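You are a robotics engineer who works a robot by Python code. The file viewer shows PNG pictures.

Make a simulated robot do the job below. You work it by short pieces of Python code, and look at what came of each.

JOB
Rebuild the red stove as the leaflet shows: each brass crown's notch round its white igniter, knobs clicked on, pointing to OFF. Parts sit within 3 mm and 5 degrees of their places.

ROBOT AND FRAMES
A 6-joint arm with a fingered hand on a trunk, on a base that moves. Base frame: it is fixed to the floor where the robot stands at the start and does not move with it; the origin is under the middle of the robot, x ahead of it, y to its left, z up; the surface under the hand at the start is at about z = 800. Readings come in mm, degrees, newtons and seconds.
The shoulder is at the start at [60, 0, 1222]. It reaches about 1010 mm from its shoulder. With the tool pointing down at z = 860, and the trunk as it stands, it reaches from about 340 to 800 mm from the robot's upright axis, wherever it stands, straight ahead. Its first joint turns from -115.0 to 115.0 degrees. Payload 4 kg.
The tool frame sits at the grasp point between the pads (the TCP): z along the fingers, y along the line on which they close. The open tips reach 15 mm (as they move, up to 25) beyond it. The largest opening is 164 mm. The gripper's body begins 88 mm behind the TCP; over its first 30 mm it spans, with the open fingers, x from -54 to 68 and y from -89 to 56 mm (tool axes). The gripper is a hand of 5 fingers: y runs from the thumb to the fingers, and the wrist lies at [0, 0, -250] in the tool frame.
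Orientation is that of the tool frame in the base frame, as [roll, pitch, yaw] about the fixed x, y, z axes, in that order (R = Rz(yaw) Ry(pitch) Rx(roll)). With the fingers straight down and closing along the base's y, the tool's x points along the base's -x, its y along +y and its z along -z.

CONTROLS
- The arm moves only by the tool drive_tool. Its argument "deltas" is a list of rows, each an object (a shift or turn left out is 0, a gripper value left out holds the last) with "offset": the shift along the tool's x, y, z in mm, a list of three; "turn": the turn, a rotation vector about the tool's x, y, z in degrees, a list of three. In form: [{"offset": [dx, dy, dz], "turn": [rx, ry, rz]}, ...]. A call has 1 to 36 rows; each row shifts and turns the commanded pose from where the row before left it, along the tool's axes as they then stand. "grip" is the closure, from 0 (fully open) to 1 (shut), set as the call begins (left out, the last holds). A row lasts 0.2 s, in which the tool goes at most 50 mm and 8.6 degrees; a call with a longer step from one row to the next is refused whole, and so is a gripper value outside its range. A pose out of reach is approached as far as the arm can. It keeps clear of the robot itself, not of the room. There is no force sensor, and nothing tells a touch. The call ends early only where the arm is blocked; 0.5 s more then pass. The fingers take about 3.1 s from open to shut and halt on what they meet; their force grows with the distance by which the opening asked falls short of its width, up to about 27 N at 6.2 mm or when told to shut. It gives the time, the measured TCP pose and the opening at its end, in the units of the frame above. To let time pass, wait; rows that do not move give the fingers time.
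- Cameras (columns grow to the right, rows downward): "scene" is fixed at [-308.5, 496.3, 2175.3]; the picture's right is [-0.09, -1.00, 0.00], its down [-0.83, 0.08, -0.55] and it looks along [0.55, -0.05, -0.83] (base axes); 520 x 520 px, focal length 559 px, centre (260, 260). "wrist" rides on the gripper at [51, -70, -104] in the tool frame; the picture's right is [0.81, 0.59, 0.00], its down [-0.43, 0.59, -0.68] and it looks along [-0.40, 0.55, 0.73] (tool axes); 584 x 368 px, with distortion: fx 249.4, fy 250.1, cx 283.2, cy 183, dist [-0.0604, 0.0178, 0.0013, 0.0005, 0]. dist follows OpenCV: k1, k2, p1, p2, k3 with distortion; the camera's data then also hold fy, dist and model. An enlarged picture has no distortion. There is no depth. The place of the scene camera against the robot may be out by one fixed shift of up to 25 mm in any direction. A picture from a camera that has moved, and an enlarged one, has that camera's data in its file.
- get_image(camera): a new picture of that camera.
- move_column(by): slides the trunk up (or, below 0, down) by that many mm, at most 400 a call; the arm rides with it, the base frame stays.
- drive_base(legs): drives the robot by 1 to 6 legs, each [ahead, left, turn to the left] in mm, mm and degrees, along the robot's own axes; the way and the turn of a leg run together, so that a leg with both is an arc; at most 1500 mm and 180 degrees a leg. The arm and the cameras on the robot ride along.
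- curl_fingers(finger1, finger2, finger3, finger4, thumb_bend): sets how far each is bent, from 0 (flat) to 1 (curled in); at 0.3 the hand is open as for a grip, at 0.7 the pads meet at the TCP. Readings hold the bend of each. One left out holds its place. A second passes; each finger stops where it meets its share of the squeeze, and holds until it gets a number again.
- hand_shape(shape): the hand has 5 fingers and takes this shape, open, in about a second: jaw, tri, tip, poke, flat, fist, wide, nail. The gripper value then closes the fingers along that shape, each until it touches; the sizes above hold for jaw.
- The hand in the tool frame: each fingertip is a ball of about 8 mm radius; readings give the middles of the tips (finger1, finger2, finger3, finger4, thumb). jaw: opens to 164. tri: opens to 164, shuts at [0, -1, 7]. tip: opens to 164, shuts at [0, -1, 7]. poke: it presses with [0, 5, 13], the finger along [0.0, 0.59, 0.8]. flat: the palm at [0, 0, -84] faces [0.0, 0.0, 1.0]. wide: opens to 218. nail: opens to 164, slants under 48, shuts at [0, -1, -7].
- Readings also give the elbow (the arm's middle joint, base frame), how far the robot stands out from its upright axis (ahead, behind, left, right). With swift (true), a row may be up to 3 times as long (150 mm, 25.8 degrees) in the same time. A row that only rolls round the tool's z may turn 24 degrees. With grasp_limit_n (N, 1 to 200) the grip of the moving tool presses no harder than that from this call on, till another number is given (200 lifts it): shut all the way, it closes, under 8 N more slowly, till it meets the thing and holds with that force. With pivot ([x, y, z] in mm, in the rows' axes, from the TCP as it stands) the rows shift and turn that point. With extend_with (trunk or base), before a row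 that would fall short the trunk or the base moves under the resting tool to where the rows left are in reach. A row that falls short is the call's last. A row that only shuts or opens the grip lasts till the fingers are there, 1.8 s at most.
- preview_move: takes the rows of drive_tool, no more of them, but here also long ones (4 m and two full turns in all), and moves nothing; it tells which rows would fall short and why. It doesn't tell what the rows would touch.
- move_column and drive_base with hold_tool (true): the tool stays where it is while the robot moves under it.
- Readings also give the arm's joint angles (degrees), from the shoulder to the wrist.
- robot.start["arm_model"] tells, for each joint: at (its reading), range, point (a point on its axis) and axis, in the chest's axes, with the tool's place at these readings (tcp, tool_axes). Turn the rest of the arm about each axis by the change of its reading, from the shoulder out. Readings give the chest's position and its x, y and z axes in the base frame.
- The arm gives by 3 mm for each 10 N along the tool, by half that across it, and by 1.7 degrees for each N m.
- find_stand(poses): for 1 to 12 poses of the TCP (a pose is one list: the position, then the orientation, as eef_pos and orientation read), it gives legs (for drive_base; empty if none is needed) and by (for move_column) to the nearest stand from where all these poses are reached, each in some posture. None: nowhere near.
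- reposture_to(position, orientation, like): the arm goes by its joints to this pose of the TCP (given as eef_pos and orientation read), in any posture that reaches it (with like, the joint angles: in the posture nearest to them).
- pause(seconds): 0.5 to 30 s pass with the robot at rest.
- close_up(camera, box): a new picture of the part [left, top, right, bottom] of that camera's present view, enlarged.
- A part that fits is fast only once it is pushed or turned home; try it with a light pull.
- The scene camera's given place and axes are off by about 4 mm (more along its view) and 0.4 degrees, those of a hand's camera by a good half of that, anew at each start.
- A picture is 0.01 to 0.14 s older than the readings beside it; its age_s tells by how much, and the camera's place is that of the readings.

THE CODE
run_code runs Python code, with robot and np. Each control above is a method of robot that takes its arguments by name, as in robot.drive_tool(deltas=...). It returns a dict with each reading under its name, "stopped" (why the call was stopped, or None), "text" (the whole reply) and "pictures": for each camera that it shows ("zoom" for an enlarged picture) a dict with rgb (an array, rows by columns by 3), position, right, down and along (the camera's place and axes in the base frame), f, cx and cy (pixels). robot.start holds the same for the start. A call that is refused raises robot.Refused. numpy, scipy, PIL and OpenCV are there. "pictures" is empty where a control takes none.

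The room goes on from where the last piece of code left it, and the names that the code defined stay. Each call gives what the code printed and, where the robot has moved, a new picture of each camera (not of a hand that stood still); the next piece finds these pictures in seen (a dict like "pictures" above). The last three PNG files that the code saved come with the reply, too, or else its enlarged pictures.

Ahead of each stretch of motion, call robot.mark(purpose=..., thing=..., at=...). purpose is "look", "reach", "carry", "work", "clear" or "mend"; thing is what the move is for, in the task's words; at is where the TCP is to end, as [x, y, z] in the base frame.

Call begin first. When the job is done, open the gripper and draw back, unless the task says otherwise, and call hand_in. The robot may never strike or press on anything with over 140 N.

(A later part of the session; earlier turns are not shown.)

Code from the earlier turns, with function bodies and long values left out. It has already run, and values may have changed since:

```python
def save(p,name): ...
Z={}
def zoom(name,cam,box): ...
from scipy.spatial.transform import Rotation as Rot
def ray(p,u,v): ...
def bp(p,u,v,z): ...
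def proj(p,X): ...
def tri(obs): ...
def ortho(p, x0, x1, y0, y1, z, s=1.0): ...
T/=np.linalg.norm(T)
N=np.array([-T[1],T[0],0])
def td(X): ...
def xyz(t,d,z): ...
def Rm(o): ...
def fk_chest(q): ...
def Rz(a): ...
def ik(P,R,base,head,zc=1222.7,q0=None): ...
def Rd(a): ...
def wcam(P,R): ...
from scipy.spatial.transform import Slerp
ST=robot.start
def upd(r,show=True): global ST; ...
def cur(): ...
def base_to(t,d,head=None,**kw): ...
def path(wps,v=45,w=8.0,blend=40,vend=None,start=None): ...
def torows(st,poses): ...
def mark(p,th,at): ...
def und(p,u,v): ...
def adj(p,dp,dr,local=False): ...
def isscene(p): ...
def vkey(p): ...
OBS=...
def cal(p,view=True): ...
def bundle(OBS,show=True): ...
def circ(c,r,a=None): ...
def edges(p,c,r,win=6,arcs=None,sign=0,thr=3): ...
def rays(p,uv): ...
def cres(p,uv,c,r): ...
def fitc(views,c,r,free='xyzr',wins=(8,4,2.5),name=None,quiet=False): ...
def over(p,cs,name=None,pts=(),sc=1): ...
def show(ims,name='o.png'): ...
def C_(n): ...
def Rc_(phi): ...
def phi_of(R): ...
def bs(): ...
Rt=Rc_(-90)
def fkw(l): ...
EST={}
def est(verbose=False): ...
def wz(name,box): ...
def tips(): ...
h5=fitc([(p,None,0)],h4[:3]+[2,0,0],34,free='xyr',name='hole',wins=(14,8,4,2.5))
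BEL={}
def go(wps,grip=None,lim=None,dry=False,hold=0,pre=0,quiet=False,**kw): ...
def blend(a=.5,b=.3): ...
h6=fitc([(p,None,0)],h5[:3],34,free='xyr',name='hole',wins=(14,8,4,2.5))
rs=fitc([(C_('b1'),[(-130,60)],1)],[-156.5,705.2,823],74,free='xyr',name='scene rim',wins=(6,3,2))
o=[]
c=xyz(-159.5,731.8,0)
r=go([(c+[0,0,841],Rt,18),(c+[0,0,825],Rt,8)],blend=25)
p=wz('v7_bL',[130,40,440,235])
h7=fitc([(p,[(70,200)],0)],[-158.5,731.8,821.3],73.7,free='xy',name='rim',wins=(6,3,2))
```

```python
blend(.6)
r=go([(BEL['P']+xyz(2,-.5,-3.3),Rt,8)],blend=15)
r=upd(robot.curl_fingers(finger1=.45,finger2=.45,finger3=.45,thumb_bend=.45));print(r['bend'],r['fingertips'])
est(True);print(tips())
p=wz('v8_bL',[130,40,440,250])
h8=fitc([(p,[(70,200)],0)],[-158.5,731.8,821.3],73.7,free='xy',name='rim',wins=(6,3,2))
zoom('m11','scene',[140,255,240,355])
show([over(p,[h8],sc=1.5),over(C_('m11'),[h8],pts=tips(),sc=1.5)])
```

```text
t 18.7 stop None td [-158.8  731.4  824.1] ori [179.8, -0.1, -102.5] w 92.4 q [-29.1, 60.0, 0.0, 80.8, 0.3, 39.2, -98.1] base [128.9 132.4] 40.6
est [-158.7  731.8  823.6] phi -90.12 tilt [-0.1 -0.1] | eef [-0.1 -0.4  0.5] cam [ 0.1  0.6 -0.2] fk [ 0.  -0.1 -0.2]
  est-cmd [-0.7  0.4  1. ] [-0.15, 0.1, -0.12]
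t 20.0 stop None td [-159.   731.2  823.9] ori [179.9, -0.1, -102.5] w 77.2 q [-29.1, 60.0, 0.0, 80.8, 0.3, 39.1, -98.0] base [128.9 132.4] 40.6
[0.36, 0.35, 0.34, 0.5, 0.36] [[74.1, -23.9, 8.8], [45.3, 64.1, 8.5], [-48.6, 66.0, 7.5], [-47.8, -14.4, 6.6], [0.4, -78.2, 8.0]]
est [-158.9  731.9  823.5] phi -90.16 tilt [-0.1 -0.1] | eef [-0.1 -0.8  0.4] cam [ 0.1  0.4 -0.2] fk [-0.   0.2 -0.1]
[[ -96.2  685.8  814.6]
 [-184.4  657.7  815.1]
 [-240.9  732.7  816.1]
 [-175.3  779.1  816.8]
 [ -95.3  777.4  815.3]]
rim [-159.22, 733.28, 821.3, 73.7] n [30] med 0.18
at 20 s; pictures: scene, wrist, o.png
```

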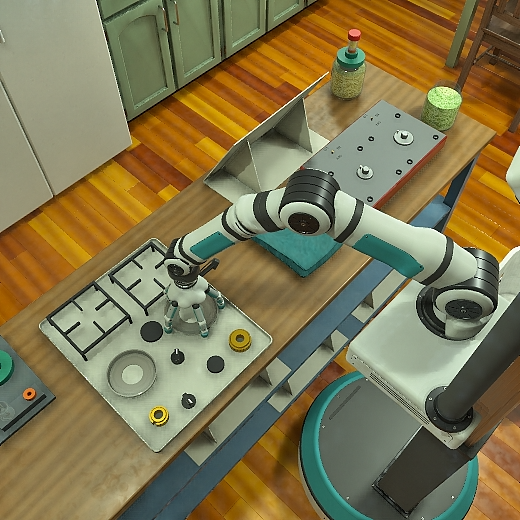

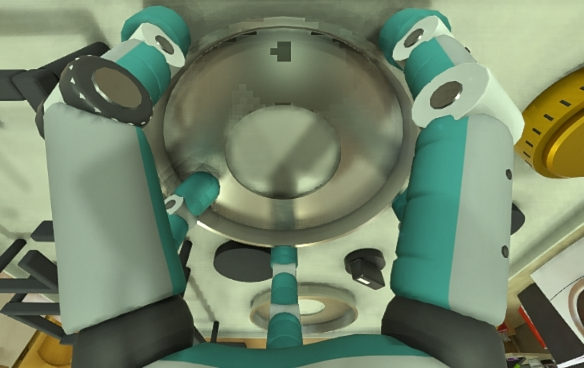

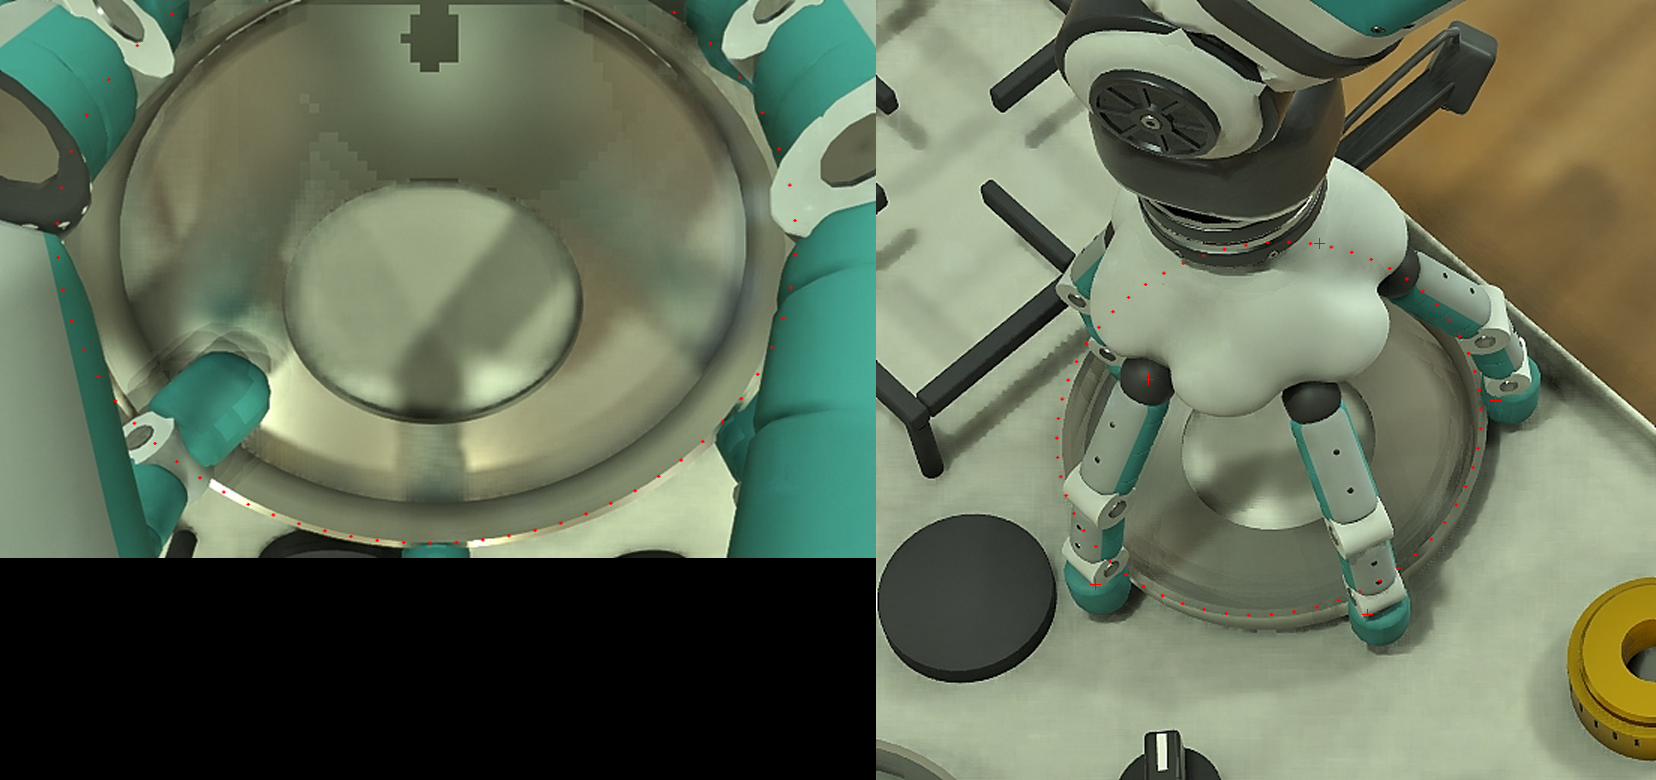

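```python
blend(.5)
mark('carry','large drip pan',xyz(730,674.5,887))
P=BEL['P']
r=go([(P+xyz(0,-3,5),Rt,8),(P+xyz(0,-18,14),Rt,14),(xyz(-140,700,940),Rt,35)],blend=20);print(r['bend'],tips())
p=wz('v9_bL',[130,20,440,260])
c=td(EST['P'])+[0,1,-2.2]
h9=fitc([(p,[(70,200)],0)],c,73.7,free='xy',name='rim',wins=(6,3,2))
zoom('m12','scene',[150,230,250,330])
show([over(p,[h9],sc=1.5),over(C_('m12'),[h9],pts=tips(),sc=1.5)])
```

```text
t 21.7 stop None td [-140.4  697.9  939.8] ori [179.8, -0.1, -102.5] w 76.0 q [-29.2, 42.2, 0.0, 94.2, 0.3, 43.6, -98.0] base [128.9 132.4] 40.6
est [-141.5  697.6  939.2] phi -90.13 tilt [-0.1 -0.2] | eef [1.1 0.3 0.6] cam [-0.7 -0.4  0.1] fk [-0.2  0.1 -0.3]
  est-cmd [-1.5 -2.4 -0.8] [-0.19, 0.12, -0.13]
[0.36, 0.35, 0.34, 0.5, 0.36] [[ -78.8  651.5  930.4]
 [-167.6  622.   931.8]
 [-224.2  697.1  931.3]
 [-157.9  744.7  932.5]
 [ -79.1  743.1  930.8]]
rim [-143.84, 697.36, 937.01, 73.7] n [35] med 0.25
at 22 s; pictures: scene, wrist, o.png
```

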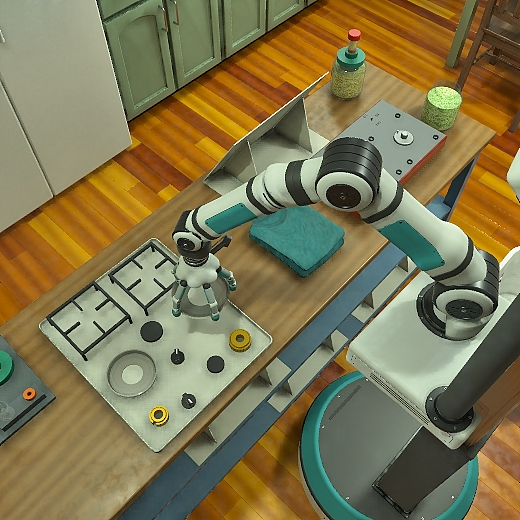

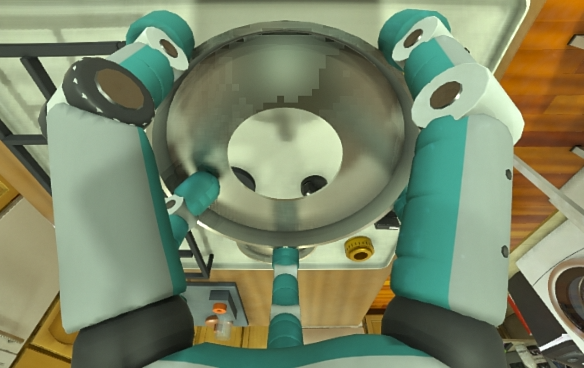

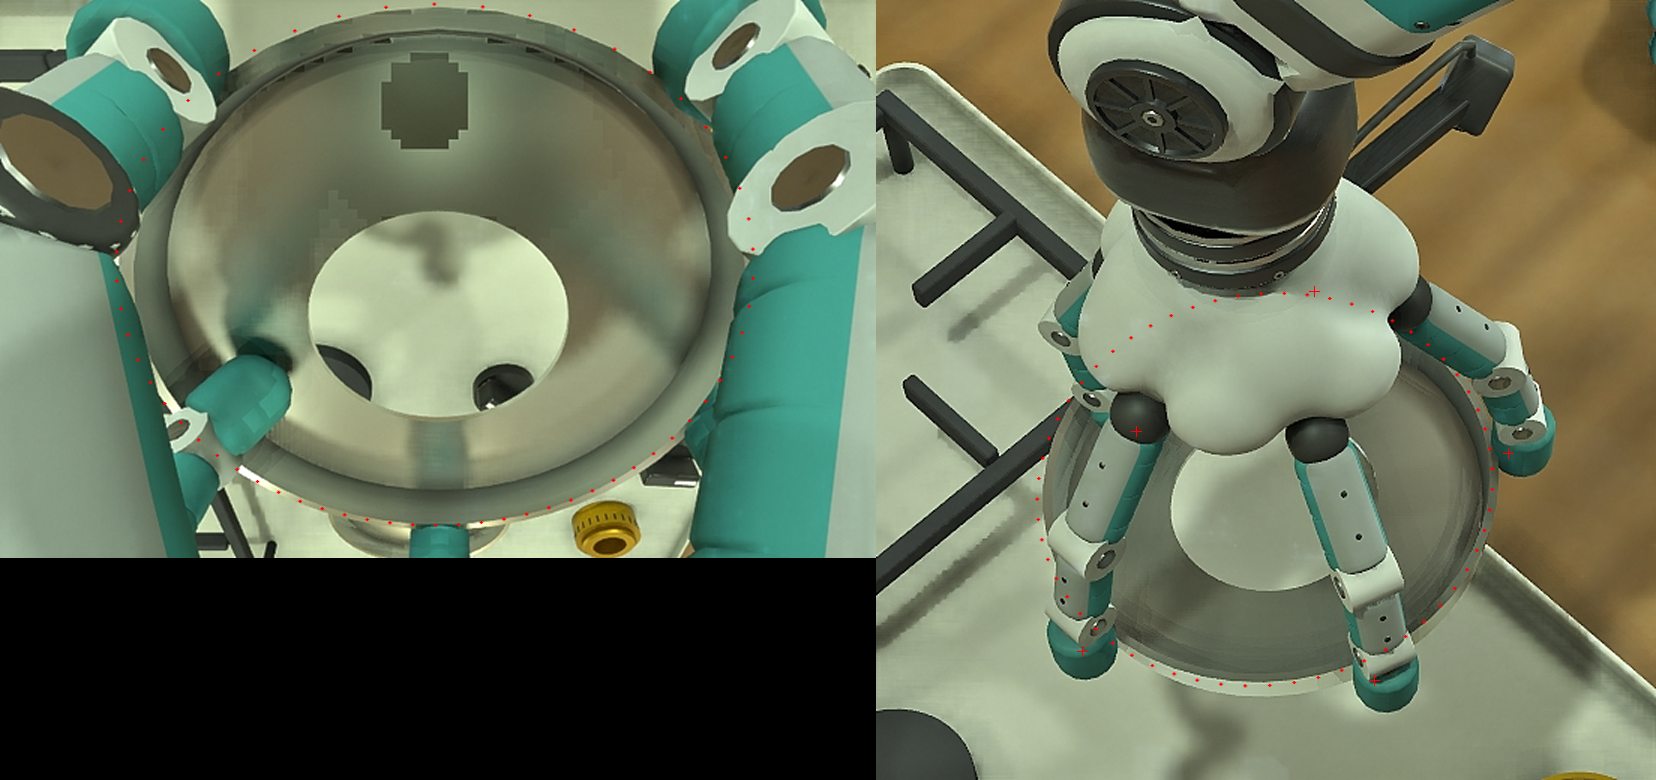

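```python
def rebel(): 
    P,R=est(True);BEL.update(P=P.copy(),R=R.copy())
def drive(t,d,head=None,**kw):
    x,y,h=ST['robot x, y, heading'];r=base_to(t,d,head,**kw);x2,y2,h2=ST['robot x, y, heading']
    if not kw.get('hold_tool'):
        A=Rz(h2-h);BEL['P']=A@(BEL['P']-[x,y,0])+[x2,y2,0];BEL['R']=A@BEL['R']
    est(True);print('  est-cmd',td(EST['P']-BEL['P']));return r
def arc(P0,P1,R0,R1,n=3,bulge=0):
    sl=Slerp([0,1],Rot.from_matrix([R0,R1]))
    return [(P0+(P1-P0)*s,sl(s).as_matrix()) for s in np.linspace(0,1,n+1)[1:]]
blend(.5)
drive(190,138,40.6);blend(.5)
Rp=Rc_(-170);tgt=xyz(730,674.5,921)
print(ik(tgt,Rp,*bs()))
r=go([(xyz(690,674.5,942),Rp,42),(tgt,Rp,20)],blend=60);print(r['bend'])
p=wz('v10',[170,50,400,195])
zoom('m13','scene',[360,85,450,175])
show([over(p,[],sc=1.5),over(C_('m13'),[],pts=tips(),sc=1.5)])
```

```text
t 23.1 stop None td [-79.1 703.7 940.4] ori [-179.9, -0.3, -102.6] w 76.0 q [-29.2, 42.2, 0.0, 94.1, 0.0, 43.9, -97.7] base [192.  134.4] 40.6
est [-80.1 703.8 939.6] phi -90.18 tilt [ 0.2 -0.2] | eef [ 1.  -0.1  0.8] cam [-1.   0.7 -0.2] fk [ 0.  -0.3 -0.3]
  est-cmd [-2.4  3.1  0. ]
(array([ 47.1,  67.8,   0. ,  48.9,  -0.1,  63.2, -94. ]), np.float64(4.838082395457057e-13))
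t 28.8 stop None td [729.1 674.9 922.1] ori [-179.6, 0.0, 177.4] w 75.4 q [47.2, 66.8, 0.0, 50.4, -0.3, 62.5, -94.1] base [192.1 134.3] 40.6
est [728.8 674.8 921.8] phi -170.09 tilt [ 0.2 -0.2] | eef [0.3 0.2 0.3] cam [-1.2 -1.   0.8] fk [ 0.5  0.4 -0.5]
  est-cmd [-1.2  0.3  0.8] [-0.16, -0.24, -0.09]
[0.36, 0.35, 0.34, 0.5, 0.36]
at 29 s; pictures: scene, wrist, o.png
```

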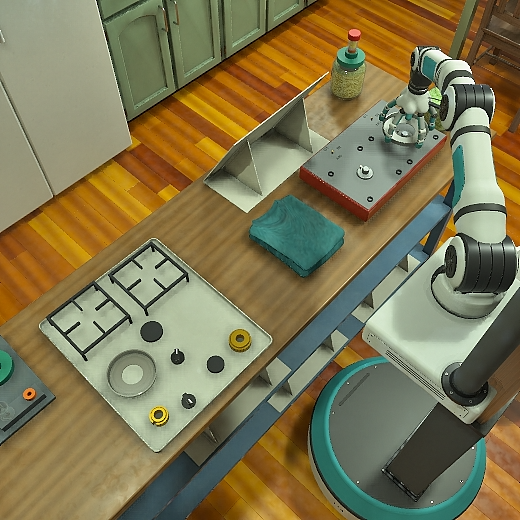

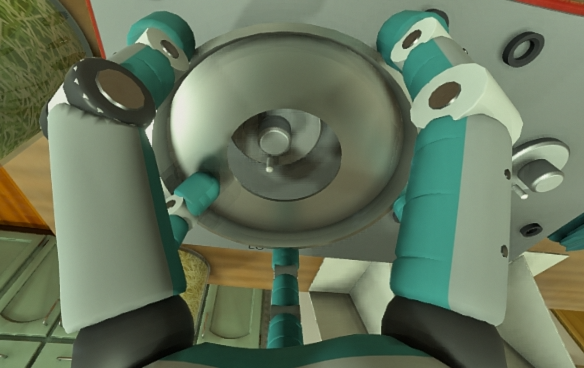

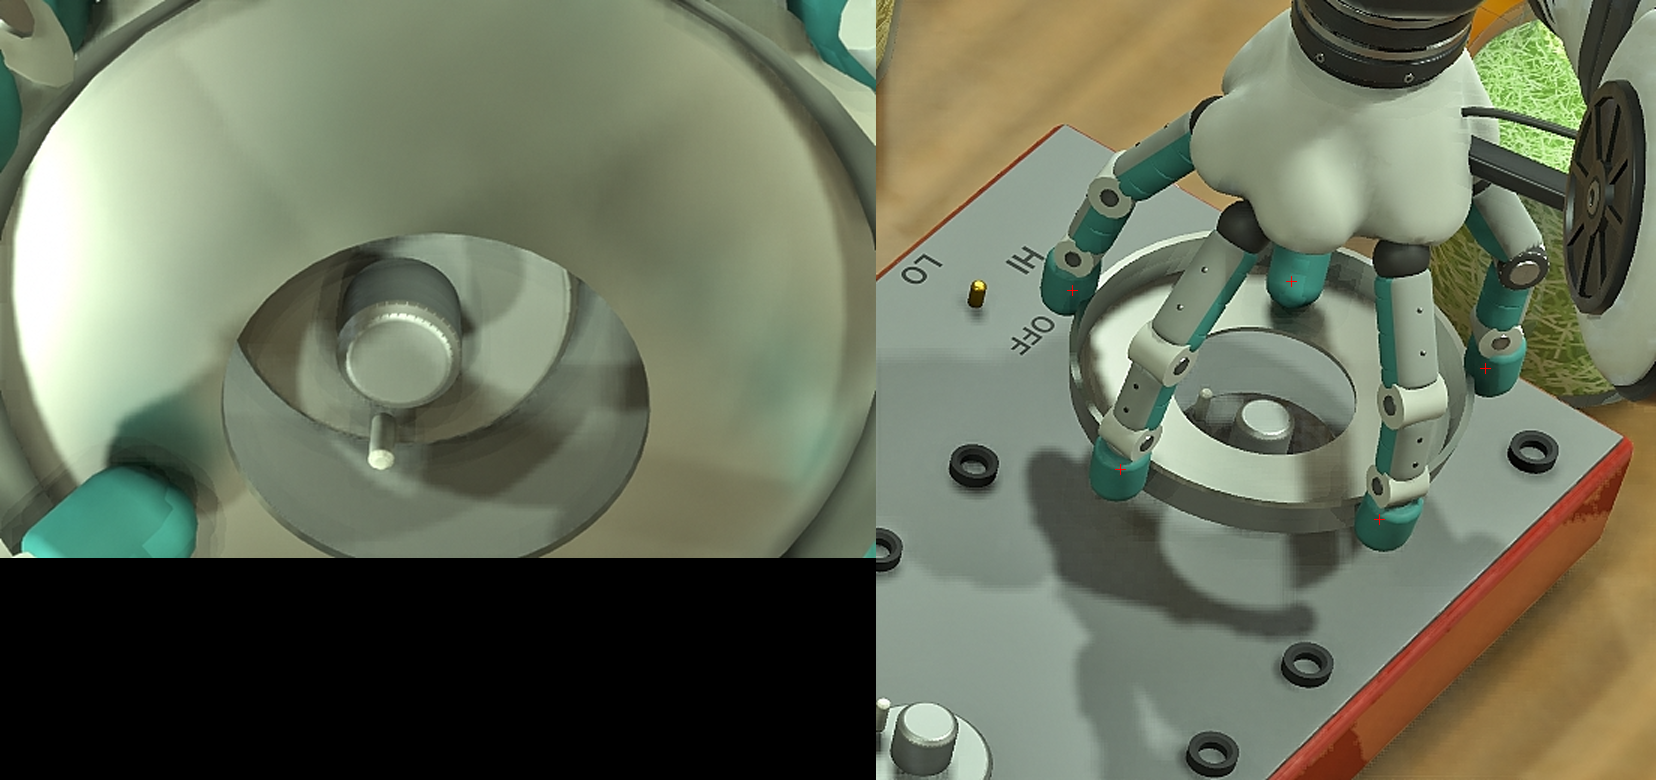

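```python
p=wz('v10a',[205,95,365,205]);q=wz('v10b',[490,125,584,245]);q2=wz('v10c',[470,10,584,90])
zoom('s8','scene',[345,150,385,190])
show([p['rgb'],q['rgb'],q2['rgb']],'a.png');show([Z['s8']['rgb'],Z['s7']['rgb']],'b.png')
```

```text
at 29 s; pictures: a.png, b.png
```

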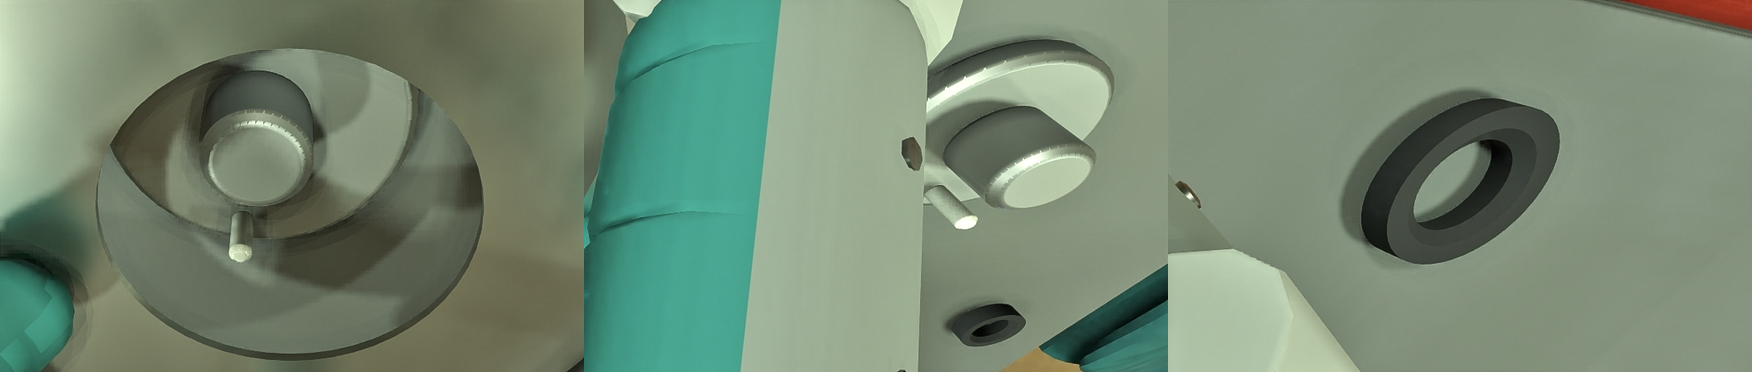

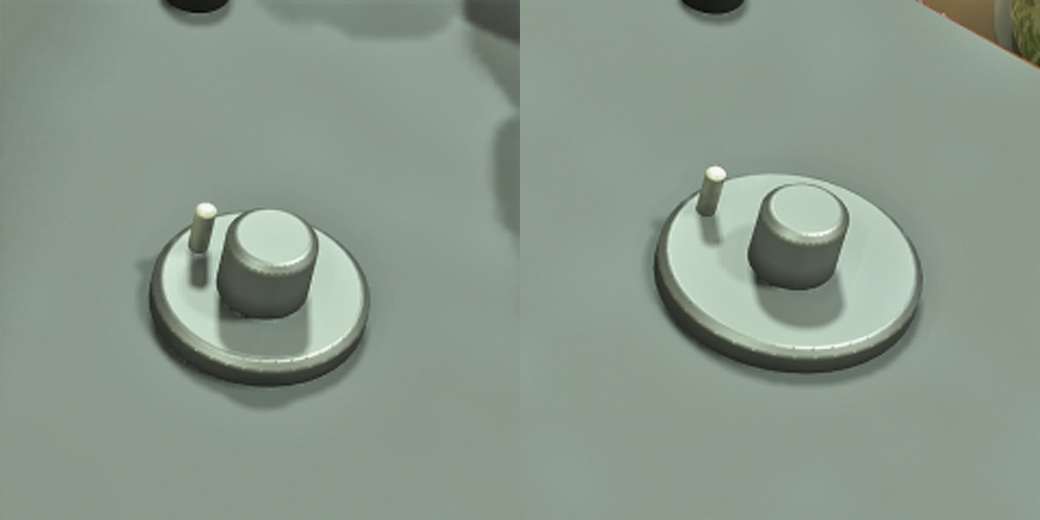

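```python
OBS.update(postR=[('v10a',257,164),('s7',286,209.5)],ignR=[('v10a',240,254),('s7',195,173)],postL=[('v10b',465,180),('s8',273,237)],ignL=[('v10b',382,223),('s8',206,210)],soE=[('v10c',305,186),('s5',298,468)])
OBS['so6'].append(('v10b',408,329))
def addc(key,names,c,r,arcs=None,sg=0,wins=(8,4,2.5)):
    o=[]
    for n in names:
        x=fitc([(C_(n),arcs,sg)],c,r,free='xyr',name=key+n,wins=wins);uv=proj(C_(n),xyz(*x[:3]))[0];o.append((n,uv[0],uv[1]))
    OBS[key]=o
c=td(EST['P'])+[0,0,-15.5]
addc('held10',['v10a','m13'],c,34,wins=(12,6,3))
X=bundle(OBS)
hh=fitc([(C_('v10a'),None,0)],c,34,free='xyr',name='hole',wins=(12,6,3))
show([over(C_('v10a'),[hh,np.r_[X['postR']@T,X['postR']@N,X['postR'][2]-20,33]],sc=2),over(C_('m13'),[hh],sc=1.5)])
```

```text
held10v10a [727.47, 678.7, 906.31, 33.84] n [100] med 0.13
held10m13 [727.02, 676.67, 906.31, 33.57] n [100] med 0.15
scene [  5.1 -12.6 -13.3] [-0.24, -0.15, 0.48] wrist [ 0.4 -1.3 -0.5] [0.1, -0.04, -0.06] sd [5.21, 5.21, 6.74, 0.19, 0.23, 0.11, 1.2, 1.39, 1.44, 0.14, 0.1, 0.1]
crLtop [-131.1  570.5  829.8] [[-0.3, -0.1], [0.1, -0.2]]
crStop [-410.4  571.1  829.1] [[0.1, 0.0], [0.0, -0.1], [-0.2, 0.2]]
knAw [-270.1  662.1  830.6] [[0.1, -0.2], [0.3, 0.2], [-0.2, -0.2]]
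knBw [-335.6  540.2  829.9] [[0.3, 0.2], [-0.2, 0.2]]
bLh [-156.3  705.1  809.1] [[0.3, 0.4], [-0.5, 0.2], [0.1, 0.1]]
gfoot [-99.6 810.2 808.7] [[-0.1, -0.4], [0.3, -0.2], [0.1, -0.1]]
gfoot2 [-249.   811.9  806.3] [[-0.1, -0.1], [0.2, -0.1]]
stemLtop [523.2 801.6 875. ] [[0.3, 0.2], [-0.1, 0.2], [-0.4, -0.0]]
so6 [448.6 747.2 871.6] [[-0.6, 1.4], [1.2, -0.7], [-0.1, 0.5]]
offL [523.7 774.9 867.4] [[0.2, -0.0], [-0.5, 0.0], [-1.1, 0.4]]
hiL [556.1 802.5 866.9] [[0.1, -0.4], [0.5, -0.0], [0.4, -0.1]]
postR [733.8 675.7 891.3] [[0.0, -0.2], [-0.1, -0.2]]
ignR [733.7 702.  886.5] [[0.1, -0.4], [-0.2, -0.4]]
postL [524.5 672.6 891.4] [[-0.1, 0.5], [0.3, 0.4]]
ignL [524.7 692.  886.6] [[0.3, -1.4], [-0.6, -1.0]]
soE [600.1 599.2 872.6] [[-0.0, 0.1], [0.4, 0.3]]
held10 [727.5 676.2 907.8] [[-0.1, 0.4], [0.6, 1.3]]
hole [727.28, 677.27, 906.31, 33.49] n [109] med 0.18
at 29 s; pictures: o.png
```

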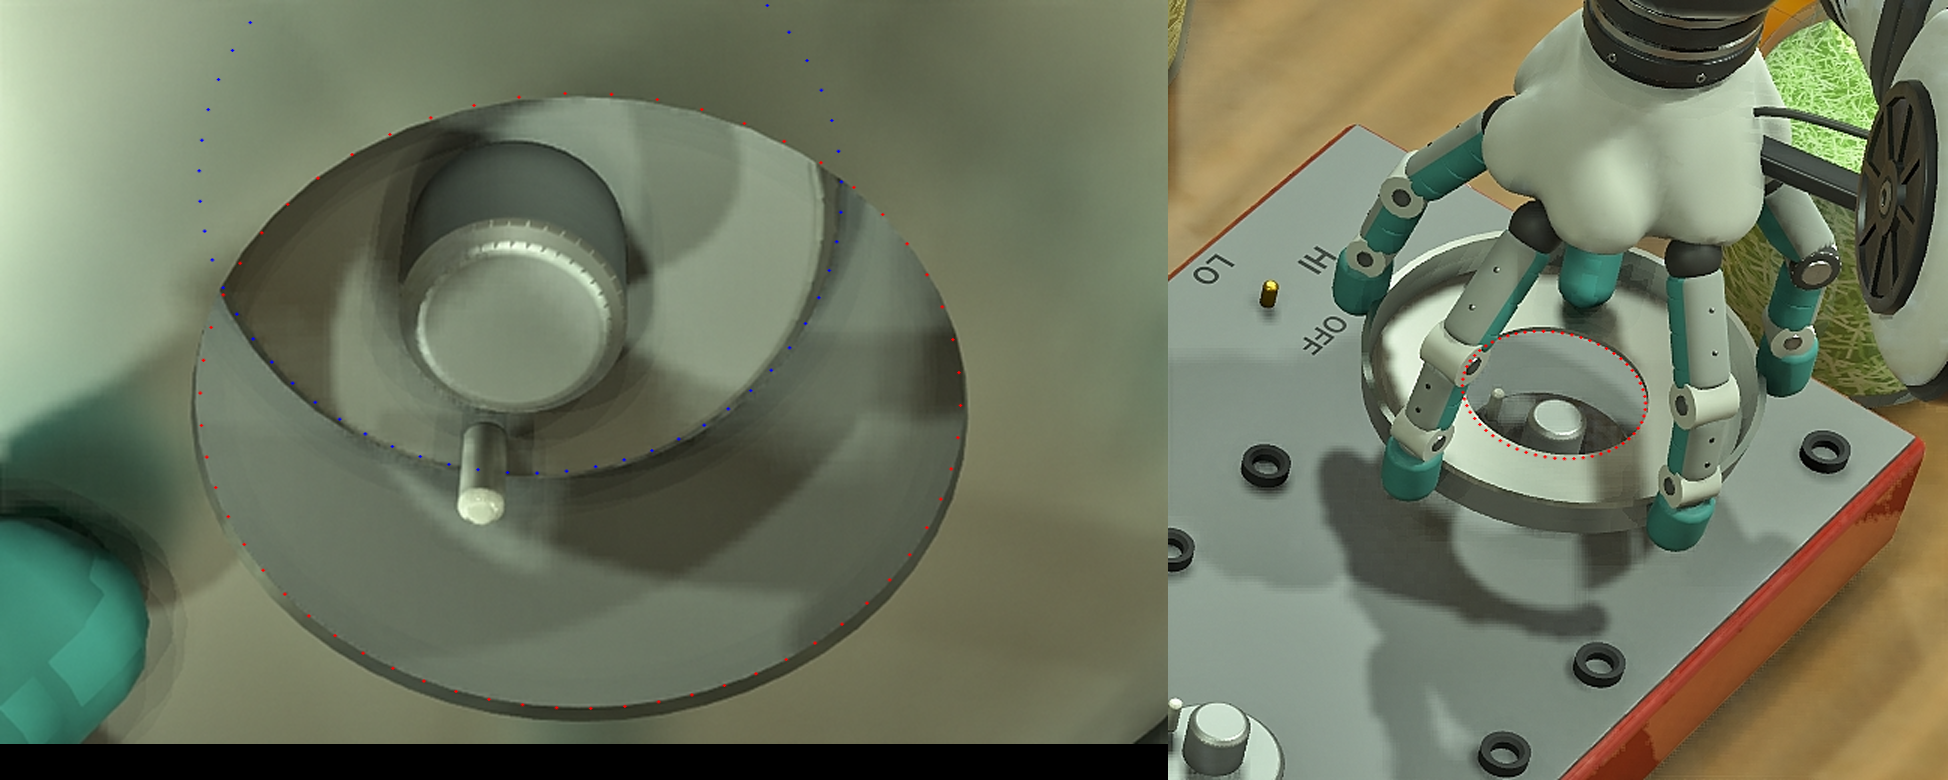

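```python
P=BEL['P']
r=go([(P+xyz(6.4,-.6,-12),Rp,12),(P+xyz(6.4,-.6,-30),Rp,10)],blend=20)
p=wz('v11',[205,85,365,205]);zoom('m14','scene',[380,110,430,160])
c=td(EST['P'])+[-1.3,1.5,-13]
ht=fitc([(p,None,0)],c,34.3,free='xyr',name='hole',wins=(10,5,3))
print('post',td(bp(p,0,0,891.3)))
show([over(p,[ht,[733.8,675.7,891.3,9.5]],sc=2),over(C_('m14'),[ht],sc=1.5)])
```

```text
t 30.0 stop None td [735.2 673.  893. ] ori [-179.6, 0.0, 177.4] w 75.4 q [47.6, 70.6, 0.0, 47.8, -0.3, 61.4, -94.5] base [192.1 134.3] 40.6
est [734.4 672.9 891.6] phi -170.07 tilt [ 0.2 -0.2] | eef [0.7 0.1 1.4] cam [-0.7 -0.3  0.4] fk [-0.   0.1 -0.9]
  est-cmd [-2.  -1.   0.6] [-0.2, -0.23, -0.07]
hole [733.24, 674.9, 878.58, 33.63] n [118] med 0.07
post [780.7 632.  891.3]
at 30 s; pictures: scene, wrist, o.png
```

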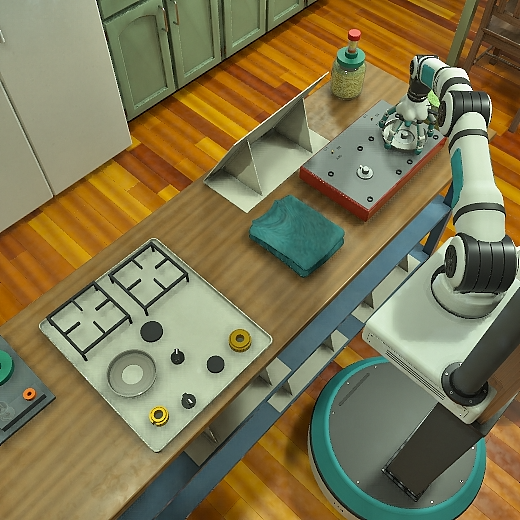

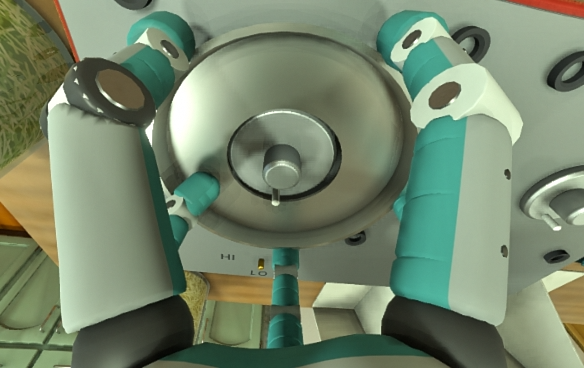

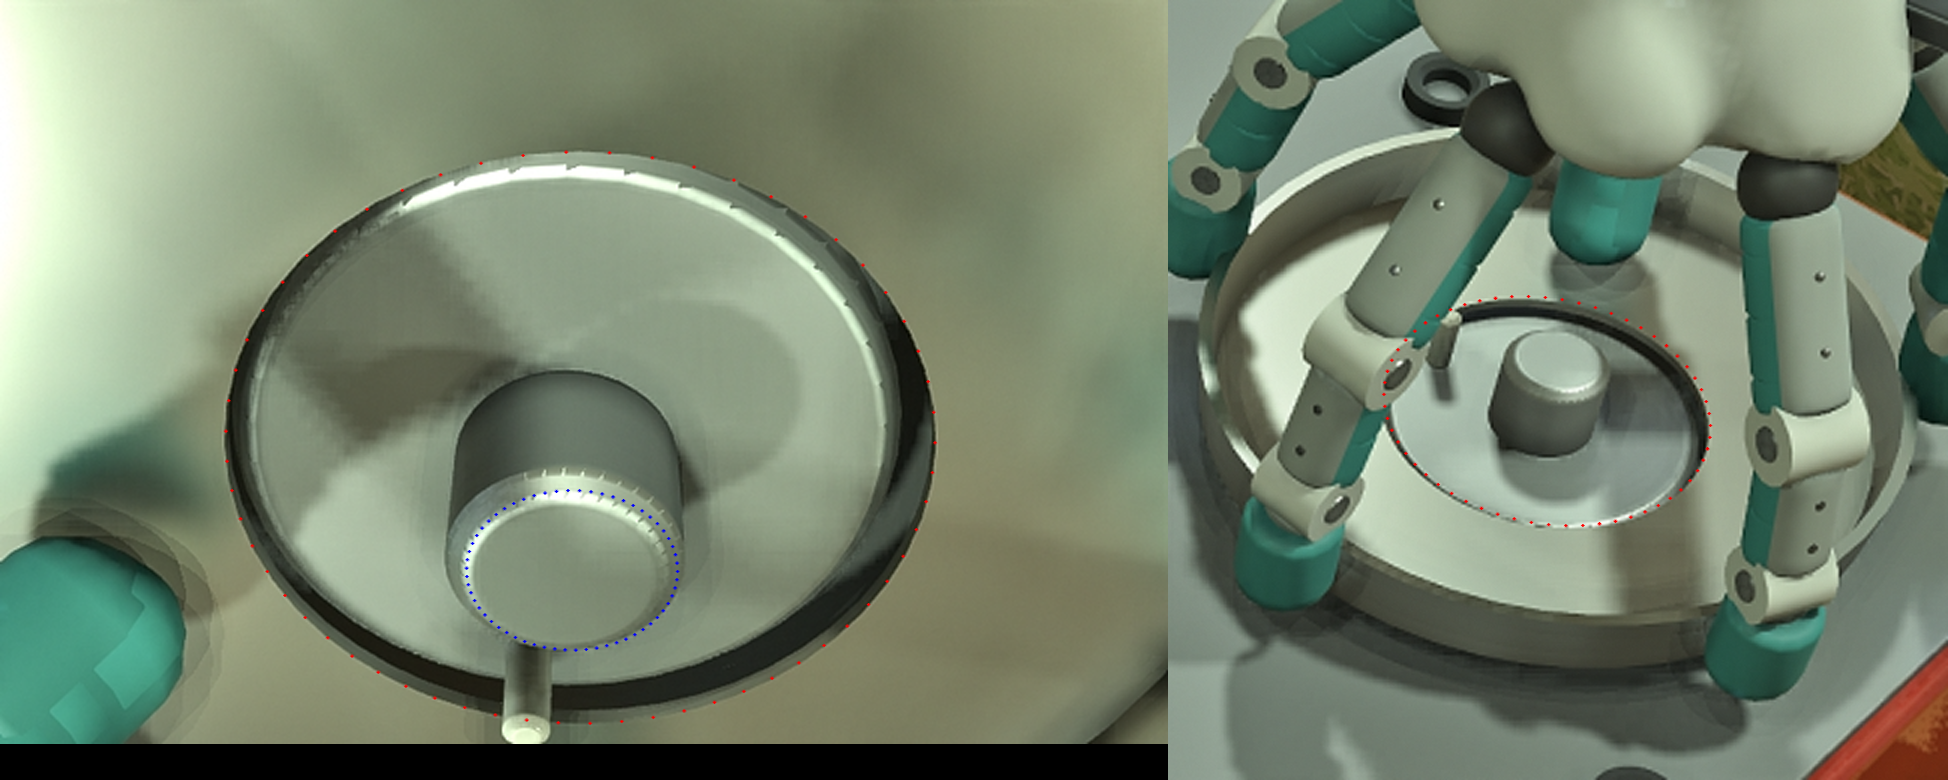

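```python
P=BEL['P']
r=go([(P+xyz(1.2,.9,-2),Rp,4),(P+xyz(1.2,.9,-9),Rp,4)],blend=20);print(r['fingertips'])
p=wz('v12',[205,95,365,215]);zoom('m15','scene',[380,110,430,160])
show([over(p,[],sc=2),over(C_('m15'),[],sc=1.5)])
```

```text
t 31.0 stop None td [736.6 675.4 884.6] ori [-179.6, 0.1, 177.5] w 75.3 q [47.5, 72.2, 0.0, 46.0, -0.4, 61.5, -94.3] base [192.1 134.3] 40.6
est [736.1 675.1 883.7] phi -170.09 tilt [ 0.3 -0.2] | eef [0.5 0.3 0.9] cam [-0.1 -0.7  0.4] fk [-0.2  0.2 -0.7]
  est-cmd [-1.5  0.3  1.7] [-0.16, -0.35, -0.09]
[[73.1, -24.0, 9.9], [45.9, 65.4, 7.7], [-46.8, 67.2, 7.6], [-47.8, -14.4, 6.6], [-0.3, -77.3, 8.1]]
at 31 s; pictures: scene, wrist, o.png
```

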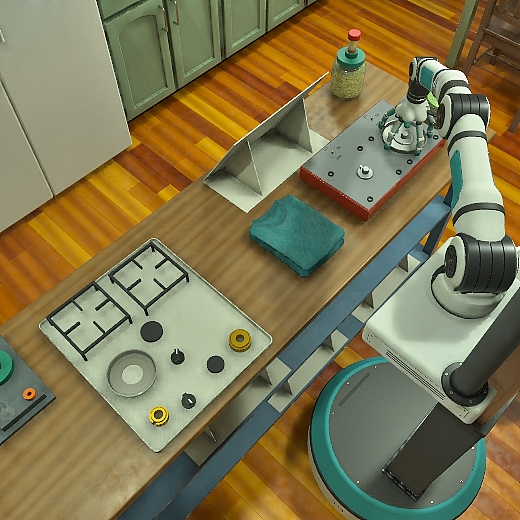

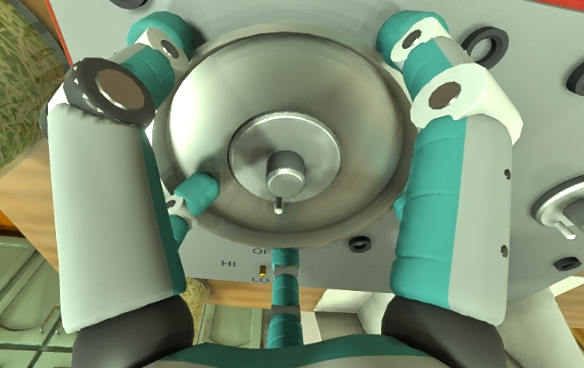

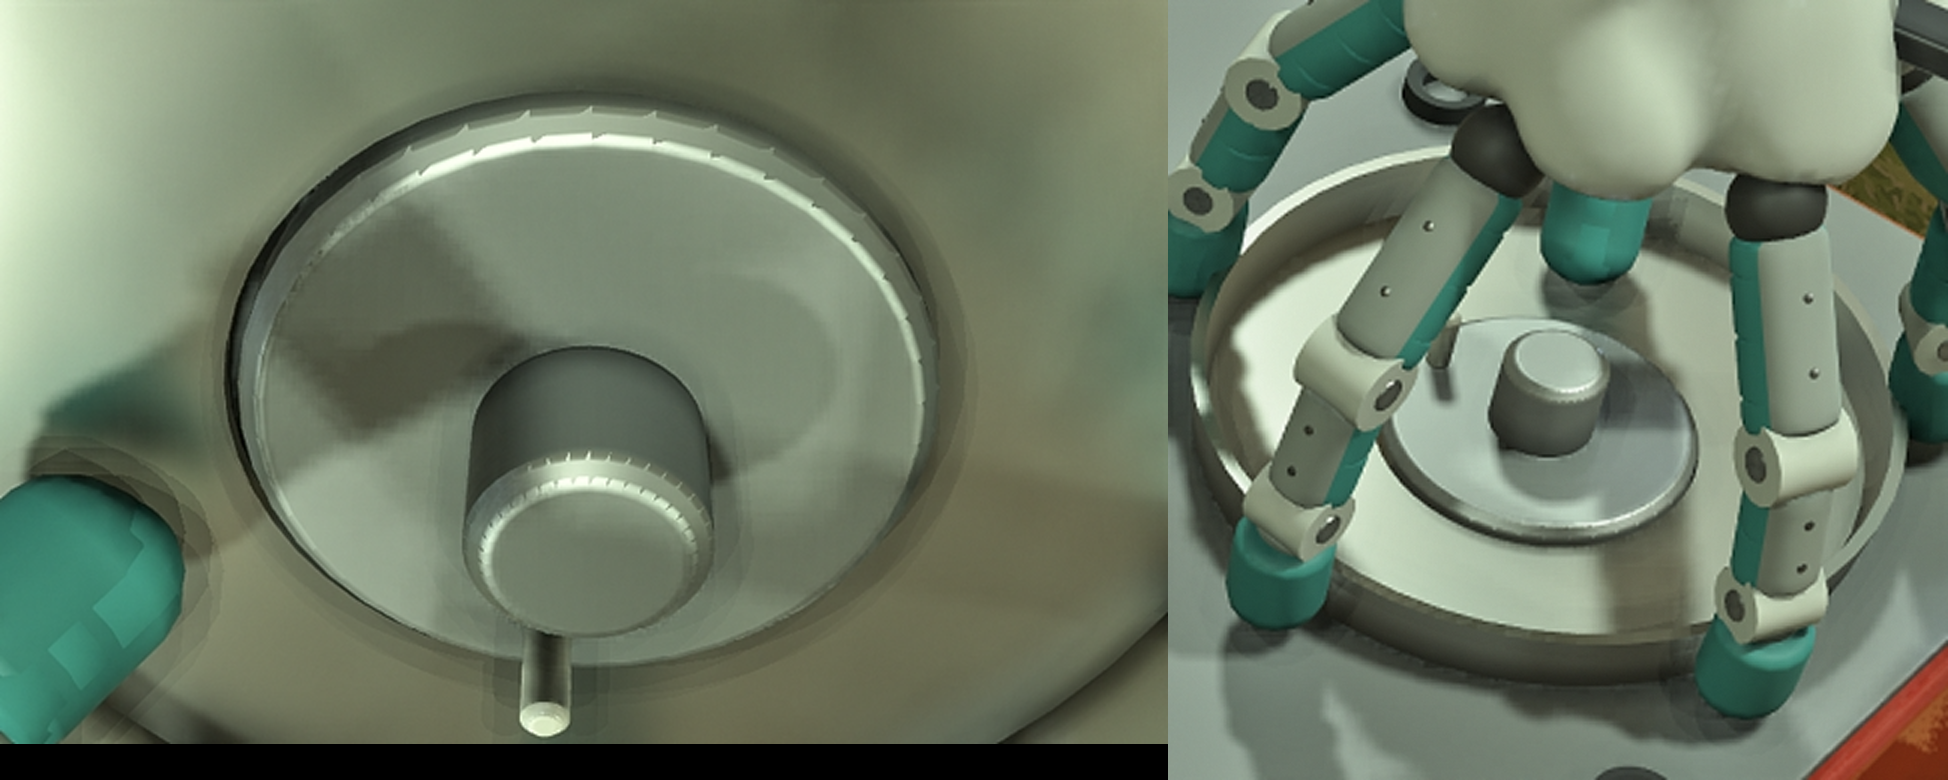

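```python
mark('clear','large drip pan',xyz(700,674,940))
r=upd(robot.curl_fingers(finger1=.31,finger2=.31,finger3=.31,thumb_bend=.315));print(r['bend'],r['fingertips'])
assert min(np.hypot(*np.array(r['fingertips'])[[0,1,2,4],:2].T))>83
P=BEL['P']
r=go([(P+[0,0,30],Rp,18),(xyz(715,674,945),Rp,30)],blend=25);blend()
p=wz('v13',[150,0,420,190]);zoom('m16','scene',[370,100,440,170])
zoom('t_bS','scene',[95,335,170,410]);zoom('t_crS','scene',[140,395,180,435]);zoom('t_capL','scene',[132,311,172,351]);zoom('t_capS','scene',[195,344,235,384]);zoom('t_crL','scene',[220,320,260,360])
hS=fitc([(C_('t_bS'),None,0),(C_('v1_bS'),None,0)],[-390,707,808],27,name='holeS')
rS=fitc([(C_('t_bS'),[(-130,60)],1)],[hS[0],hS[1],821],66,free='xyr',name='rimS',wins=(16,6,3))
show([over(p,[],sc=1.5),over(C_('m16'),[],sc=1.5)],'a.png');show([over(C_('t_bS'),[hS,rS],sc=1.5),over(C_('v1_bS'),[hS,rS],sc=1.5)],'b.png')
```

```text
t 32.2 stop None td [736.4 675.7 884.4] ori [-179.8, 0.2, 177.4] w 88.2 q [47.6, 72.0, 0.0, 46.4, -0.1, 61.2, -94.5] base [192.1 134.3] 40.6
[0.31, 0.32, 0.32, 0.5, 0.31] [[82.8, -27.9, 9.0], [48.7, 69.3, 7.7], [-50.6, 70.3, 8.2], [-46.9, -16.4, 6.7], [-0.2, -88.0, 8.2]]
t 33.5 stop None td [713.7 675.6 946.7] ori [-179.8, 0.1, 177.4] w 88.1 q [46.4, 62.0, 0.0, 55.8, 0.0, 61.9, -93.4] base [192.1 134.3] 40.6
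est [713.4 675.3 946.1] phi -170.14 tilt [0.1 0.1] | eef [0.3 0.4 0.6] cam [-0.1 -0.6 -0.3] fk [-0.1  0.1 -0.2]
  est-cmd [-1.6  1.3  1.1] [0.08, -0.12, -0.14]
holeS [-385.66, 706.09, 808.2, 26.81] n [116, 117] med 0.14
rimS [-384.2, 709.07, 821.0, 60.6] n [53] med 0.28
at 33 s; pictures: scene, wrist, a.png, b.png
```

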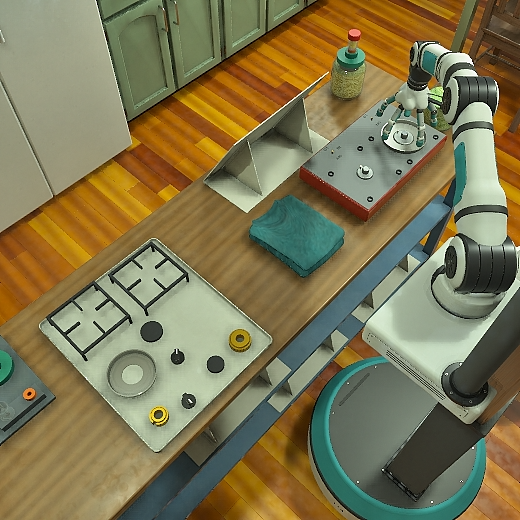

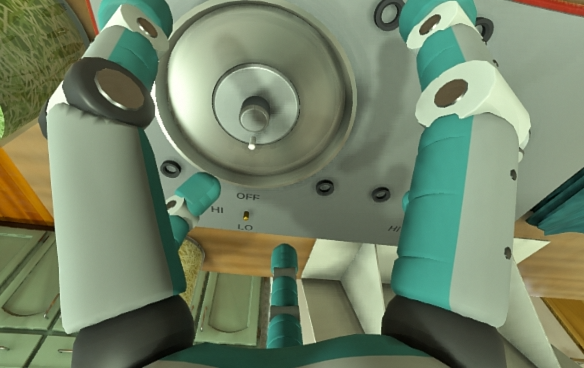

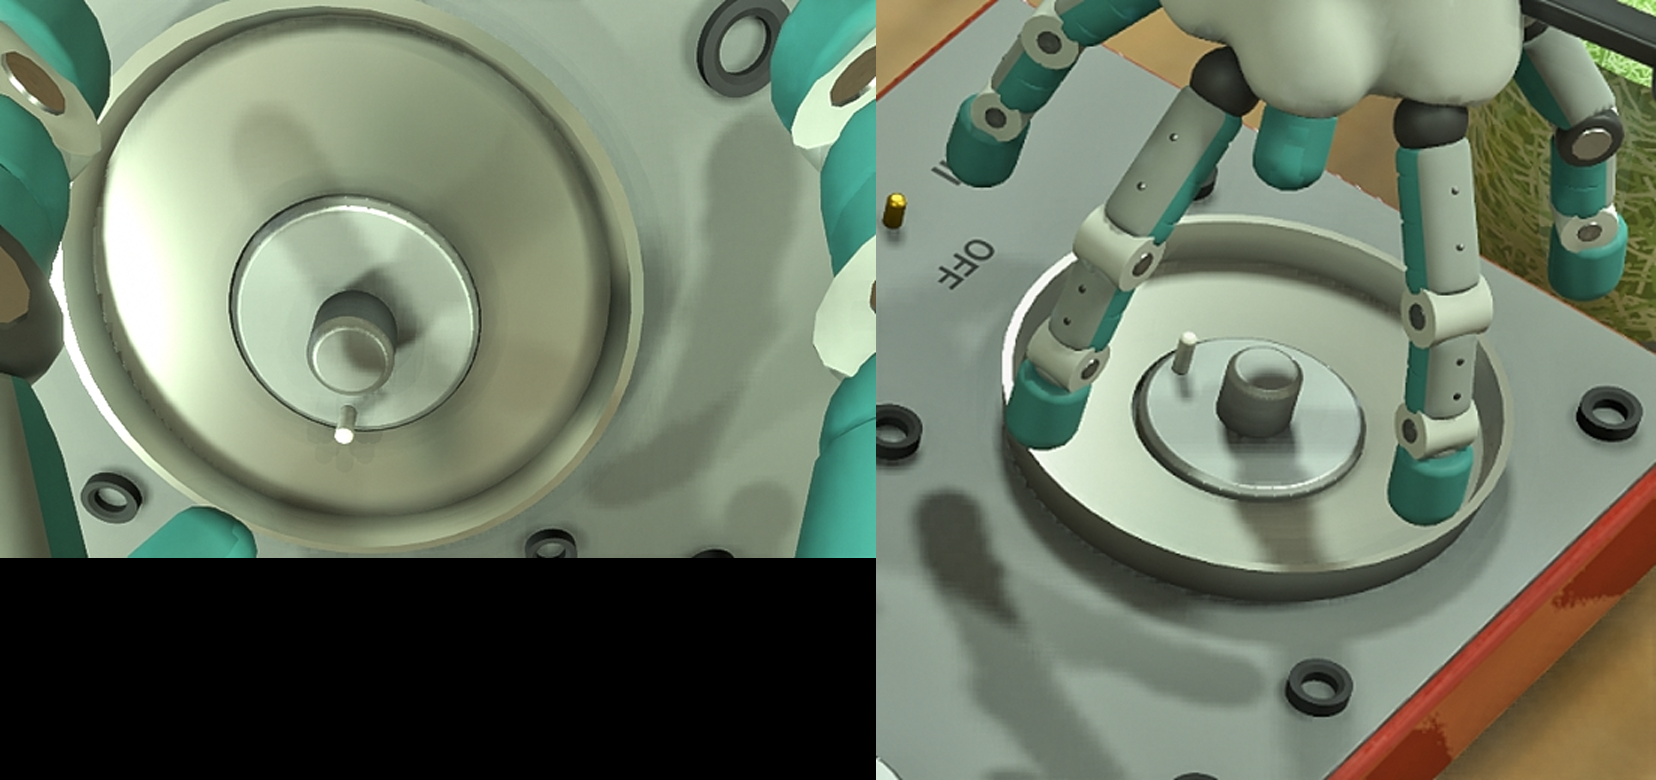

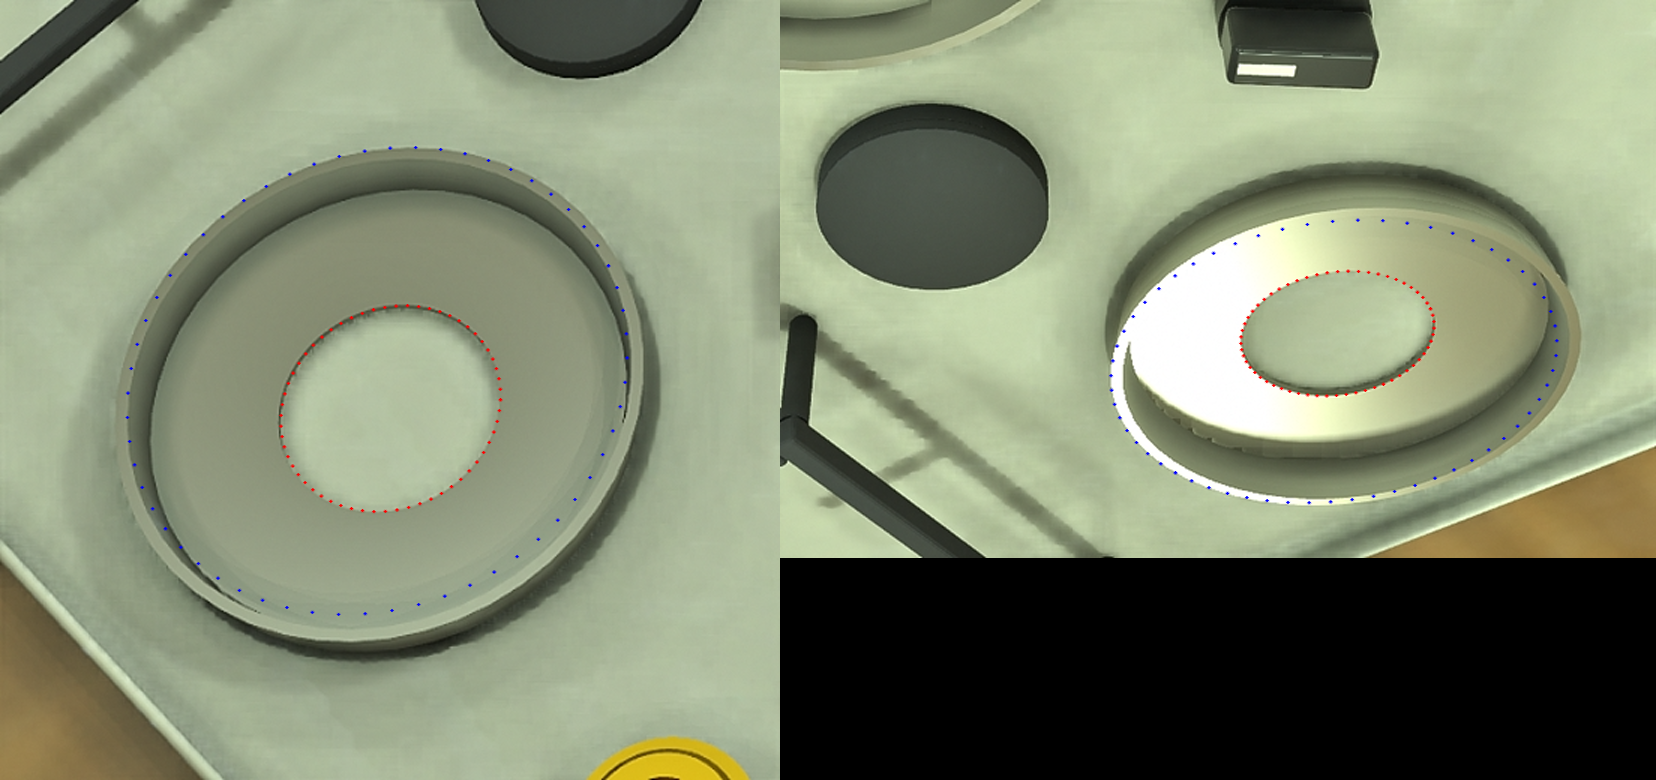

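```python
wz('v13a',[150,150,290,240]);wz('v13b',[300,160,410,240]);wz('v13c',[340,0,440,62])
tgt=xyz(-385.7,706,875);Rt=Rc_(-54)
mark('reach','small drip pan',xyz(-385.7,706,823))
drive(125,138,40.6);blend(.5)
print(ik(xyz(-385.7,706,822),Rt,*bs()))
sl=Slerp([0,1],Rot.from_matrix([BEL['R'],Rt]))
r=go([(xyz(-300,700,935),sl(.93).as_matrix(),46),(tgt,Rt,28)],grip=1-147/218,blend=60);print(r['bend'],r['fingertips'])
p=wz('v14',[150,0,420,200])
h=fitc([(p,None,0)],[-385.7,706,808.2],26.8,free='xyr',name='hole')
h2=fitc([(p,[(30,220)],0)],[h[0],h[1],821],64,free='xyr',name='rim',wins=(4,3,2))
show([over(p,[h,h2],sc=2)],'a.png');show([Z['v13a']['rgb'],Z['v13b']['rgb'],Z['v13c']['rgb']],'b.png')
```

```text
t 34.9 stop None td [648.1 678.2 948. ] ori [-179.9, 0.0, 177.6] w 88.1 q [46.4, 62.1, 0.0, 55.7, 0.0, 62.0, -93.4] base [124.5 138.6] 40.4
est [646.8 678.8 946.9] phi -170.06 tilt [0.1 0. ] | eef [ 1.3 -0.6  1.1] cam [-0.2 -0.4  0.1] fk [-0.5  0.5 -0.6]
  est-cmd [-1.6  1.6  1.4]
(array([ -46.4,   80.5,    0. ,   40.1,   -0. ,   59.6, -116.7]), np.float64(5.186139141727195e-13))
t 40.7 stop None td [-389.5  706.3  874.5] ori [-179.6, -0.2, -66.4] w 146.4 q [-46.7, 71.7, 0.0, 48.2, -0.5, 59.9, -116.1] base [124.4 138.7] 40.4
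est [-389.9  705.4  875.7] phi -54.03 tilt [0.3 0.4] | eef [ 0.4  0.9 -1.2] cam [-1.1 -1.2 -1.2] fk [0.4 0.2 1.2]
  est-cmd [-4.2 -0.6  0.7] [0.36, -0.3, -0.03]
[0.34, 0.34, 0.34, 0.34, 0.34] [[76.5, -25.5, 6.8], [47.9, 66.7, 6.9], [-48.2, 65.6, 6.7], [-77.4, -24.6, 6.2], [0.3, -82.4, 6.9]]
hole [-386.11, 708.84, 808.2, 26.73] n [95] med 0.12
rim [-386.45, 708.78, 821.0, 64.37] n [62] med 0.0
at 41 s; pictures: scene, wrist, a.png, b.png
```

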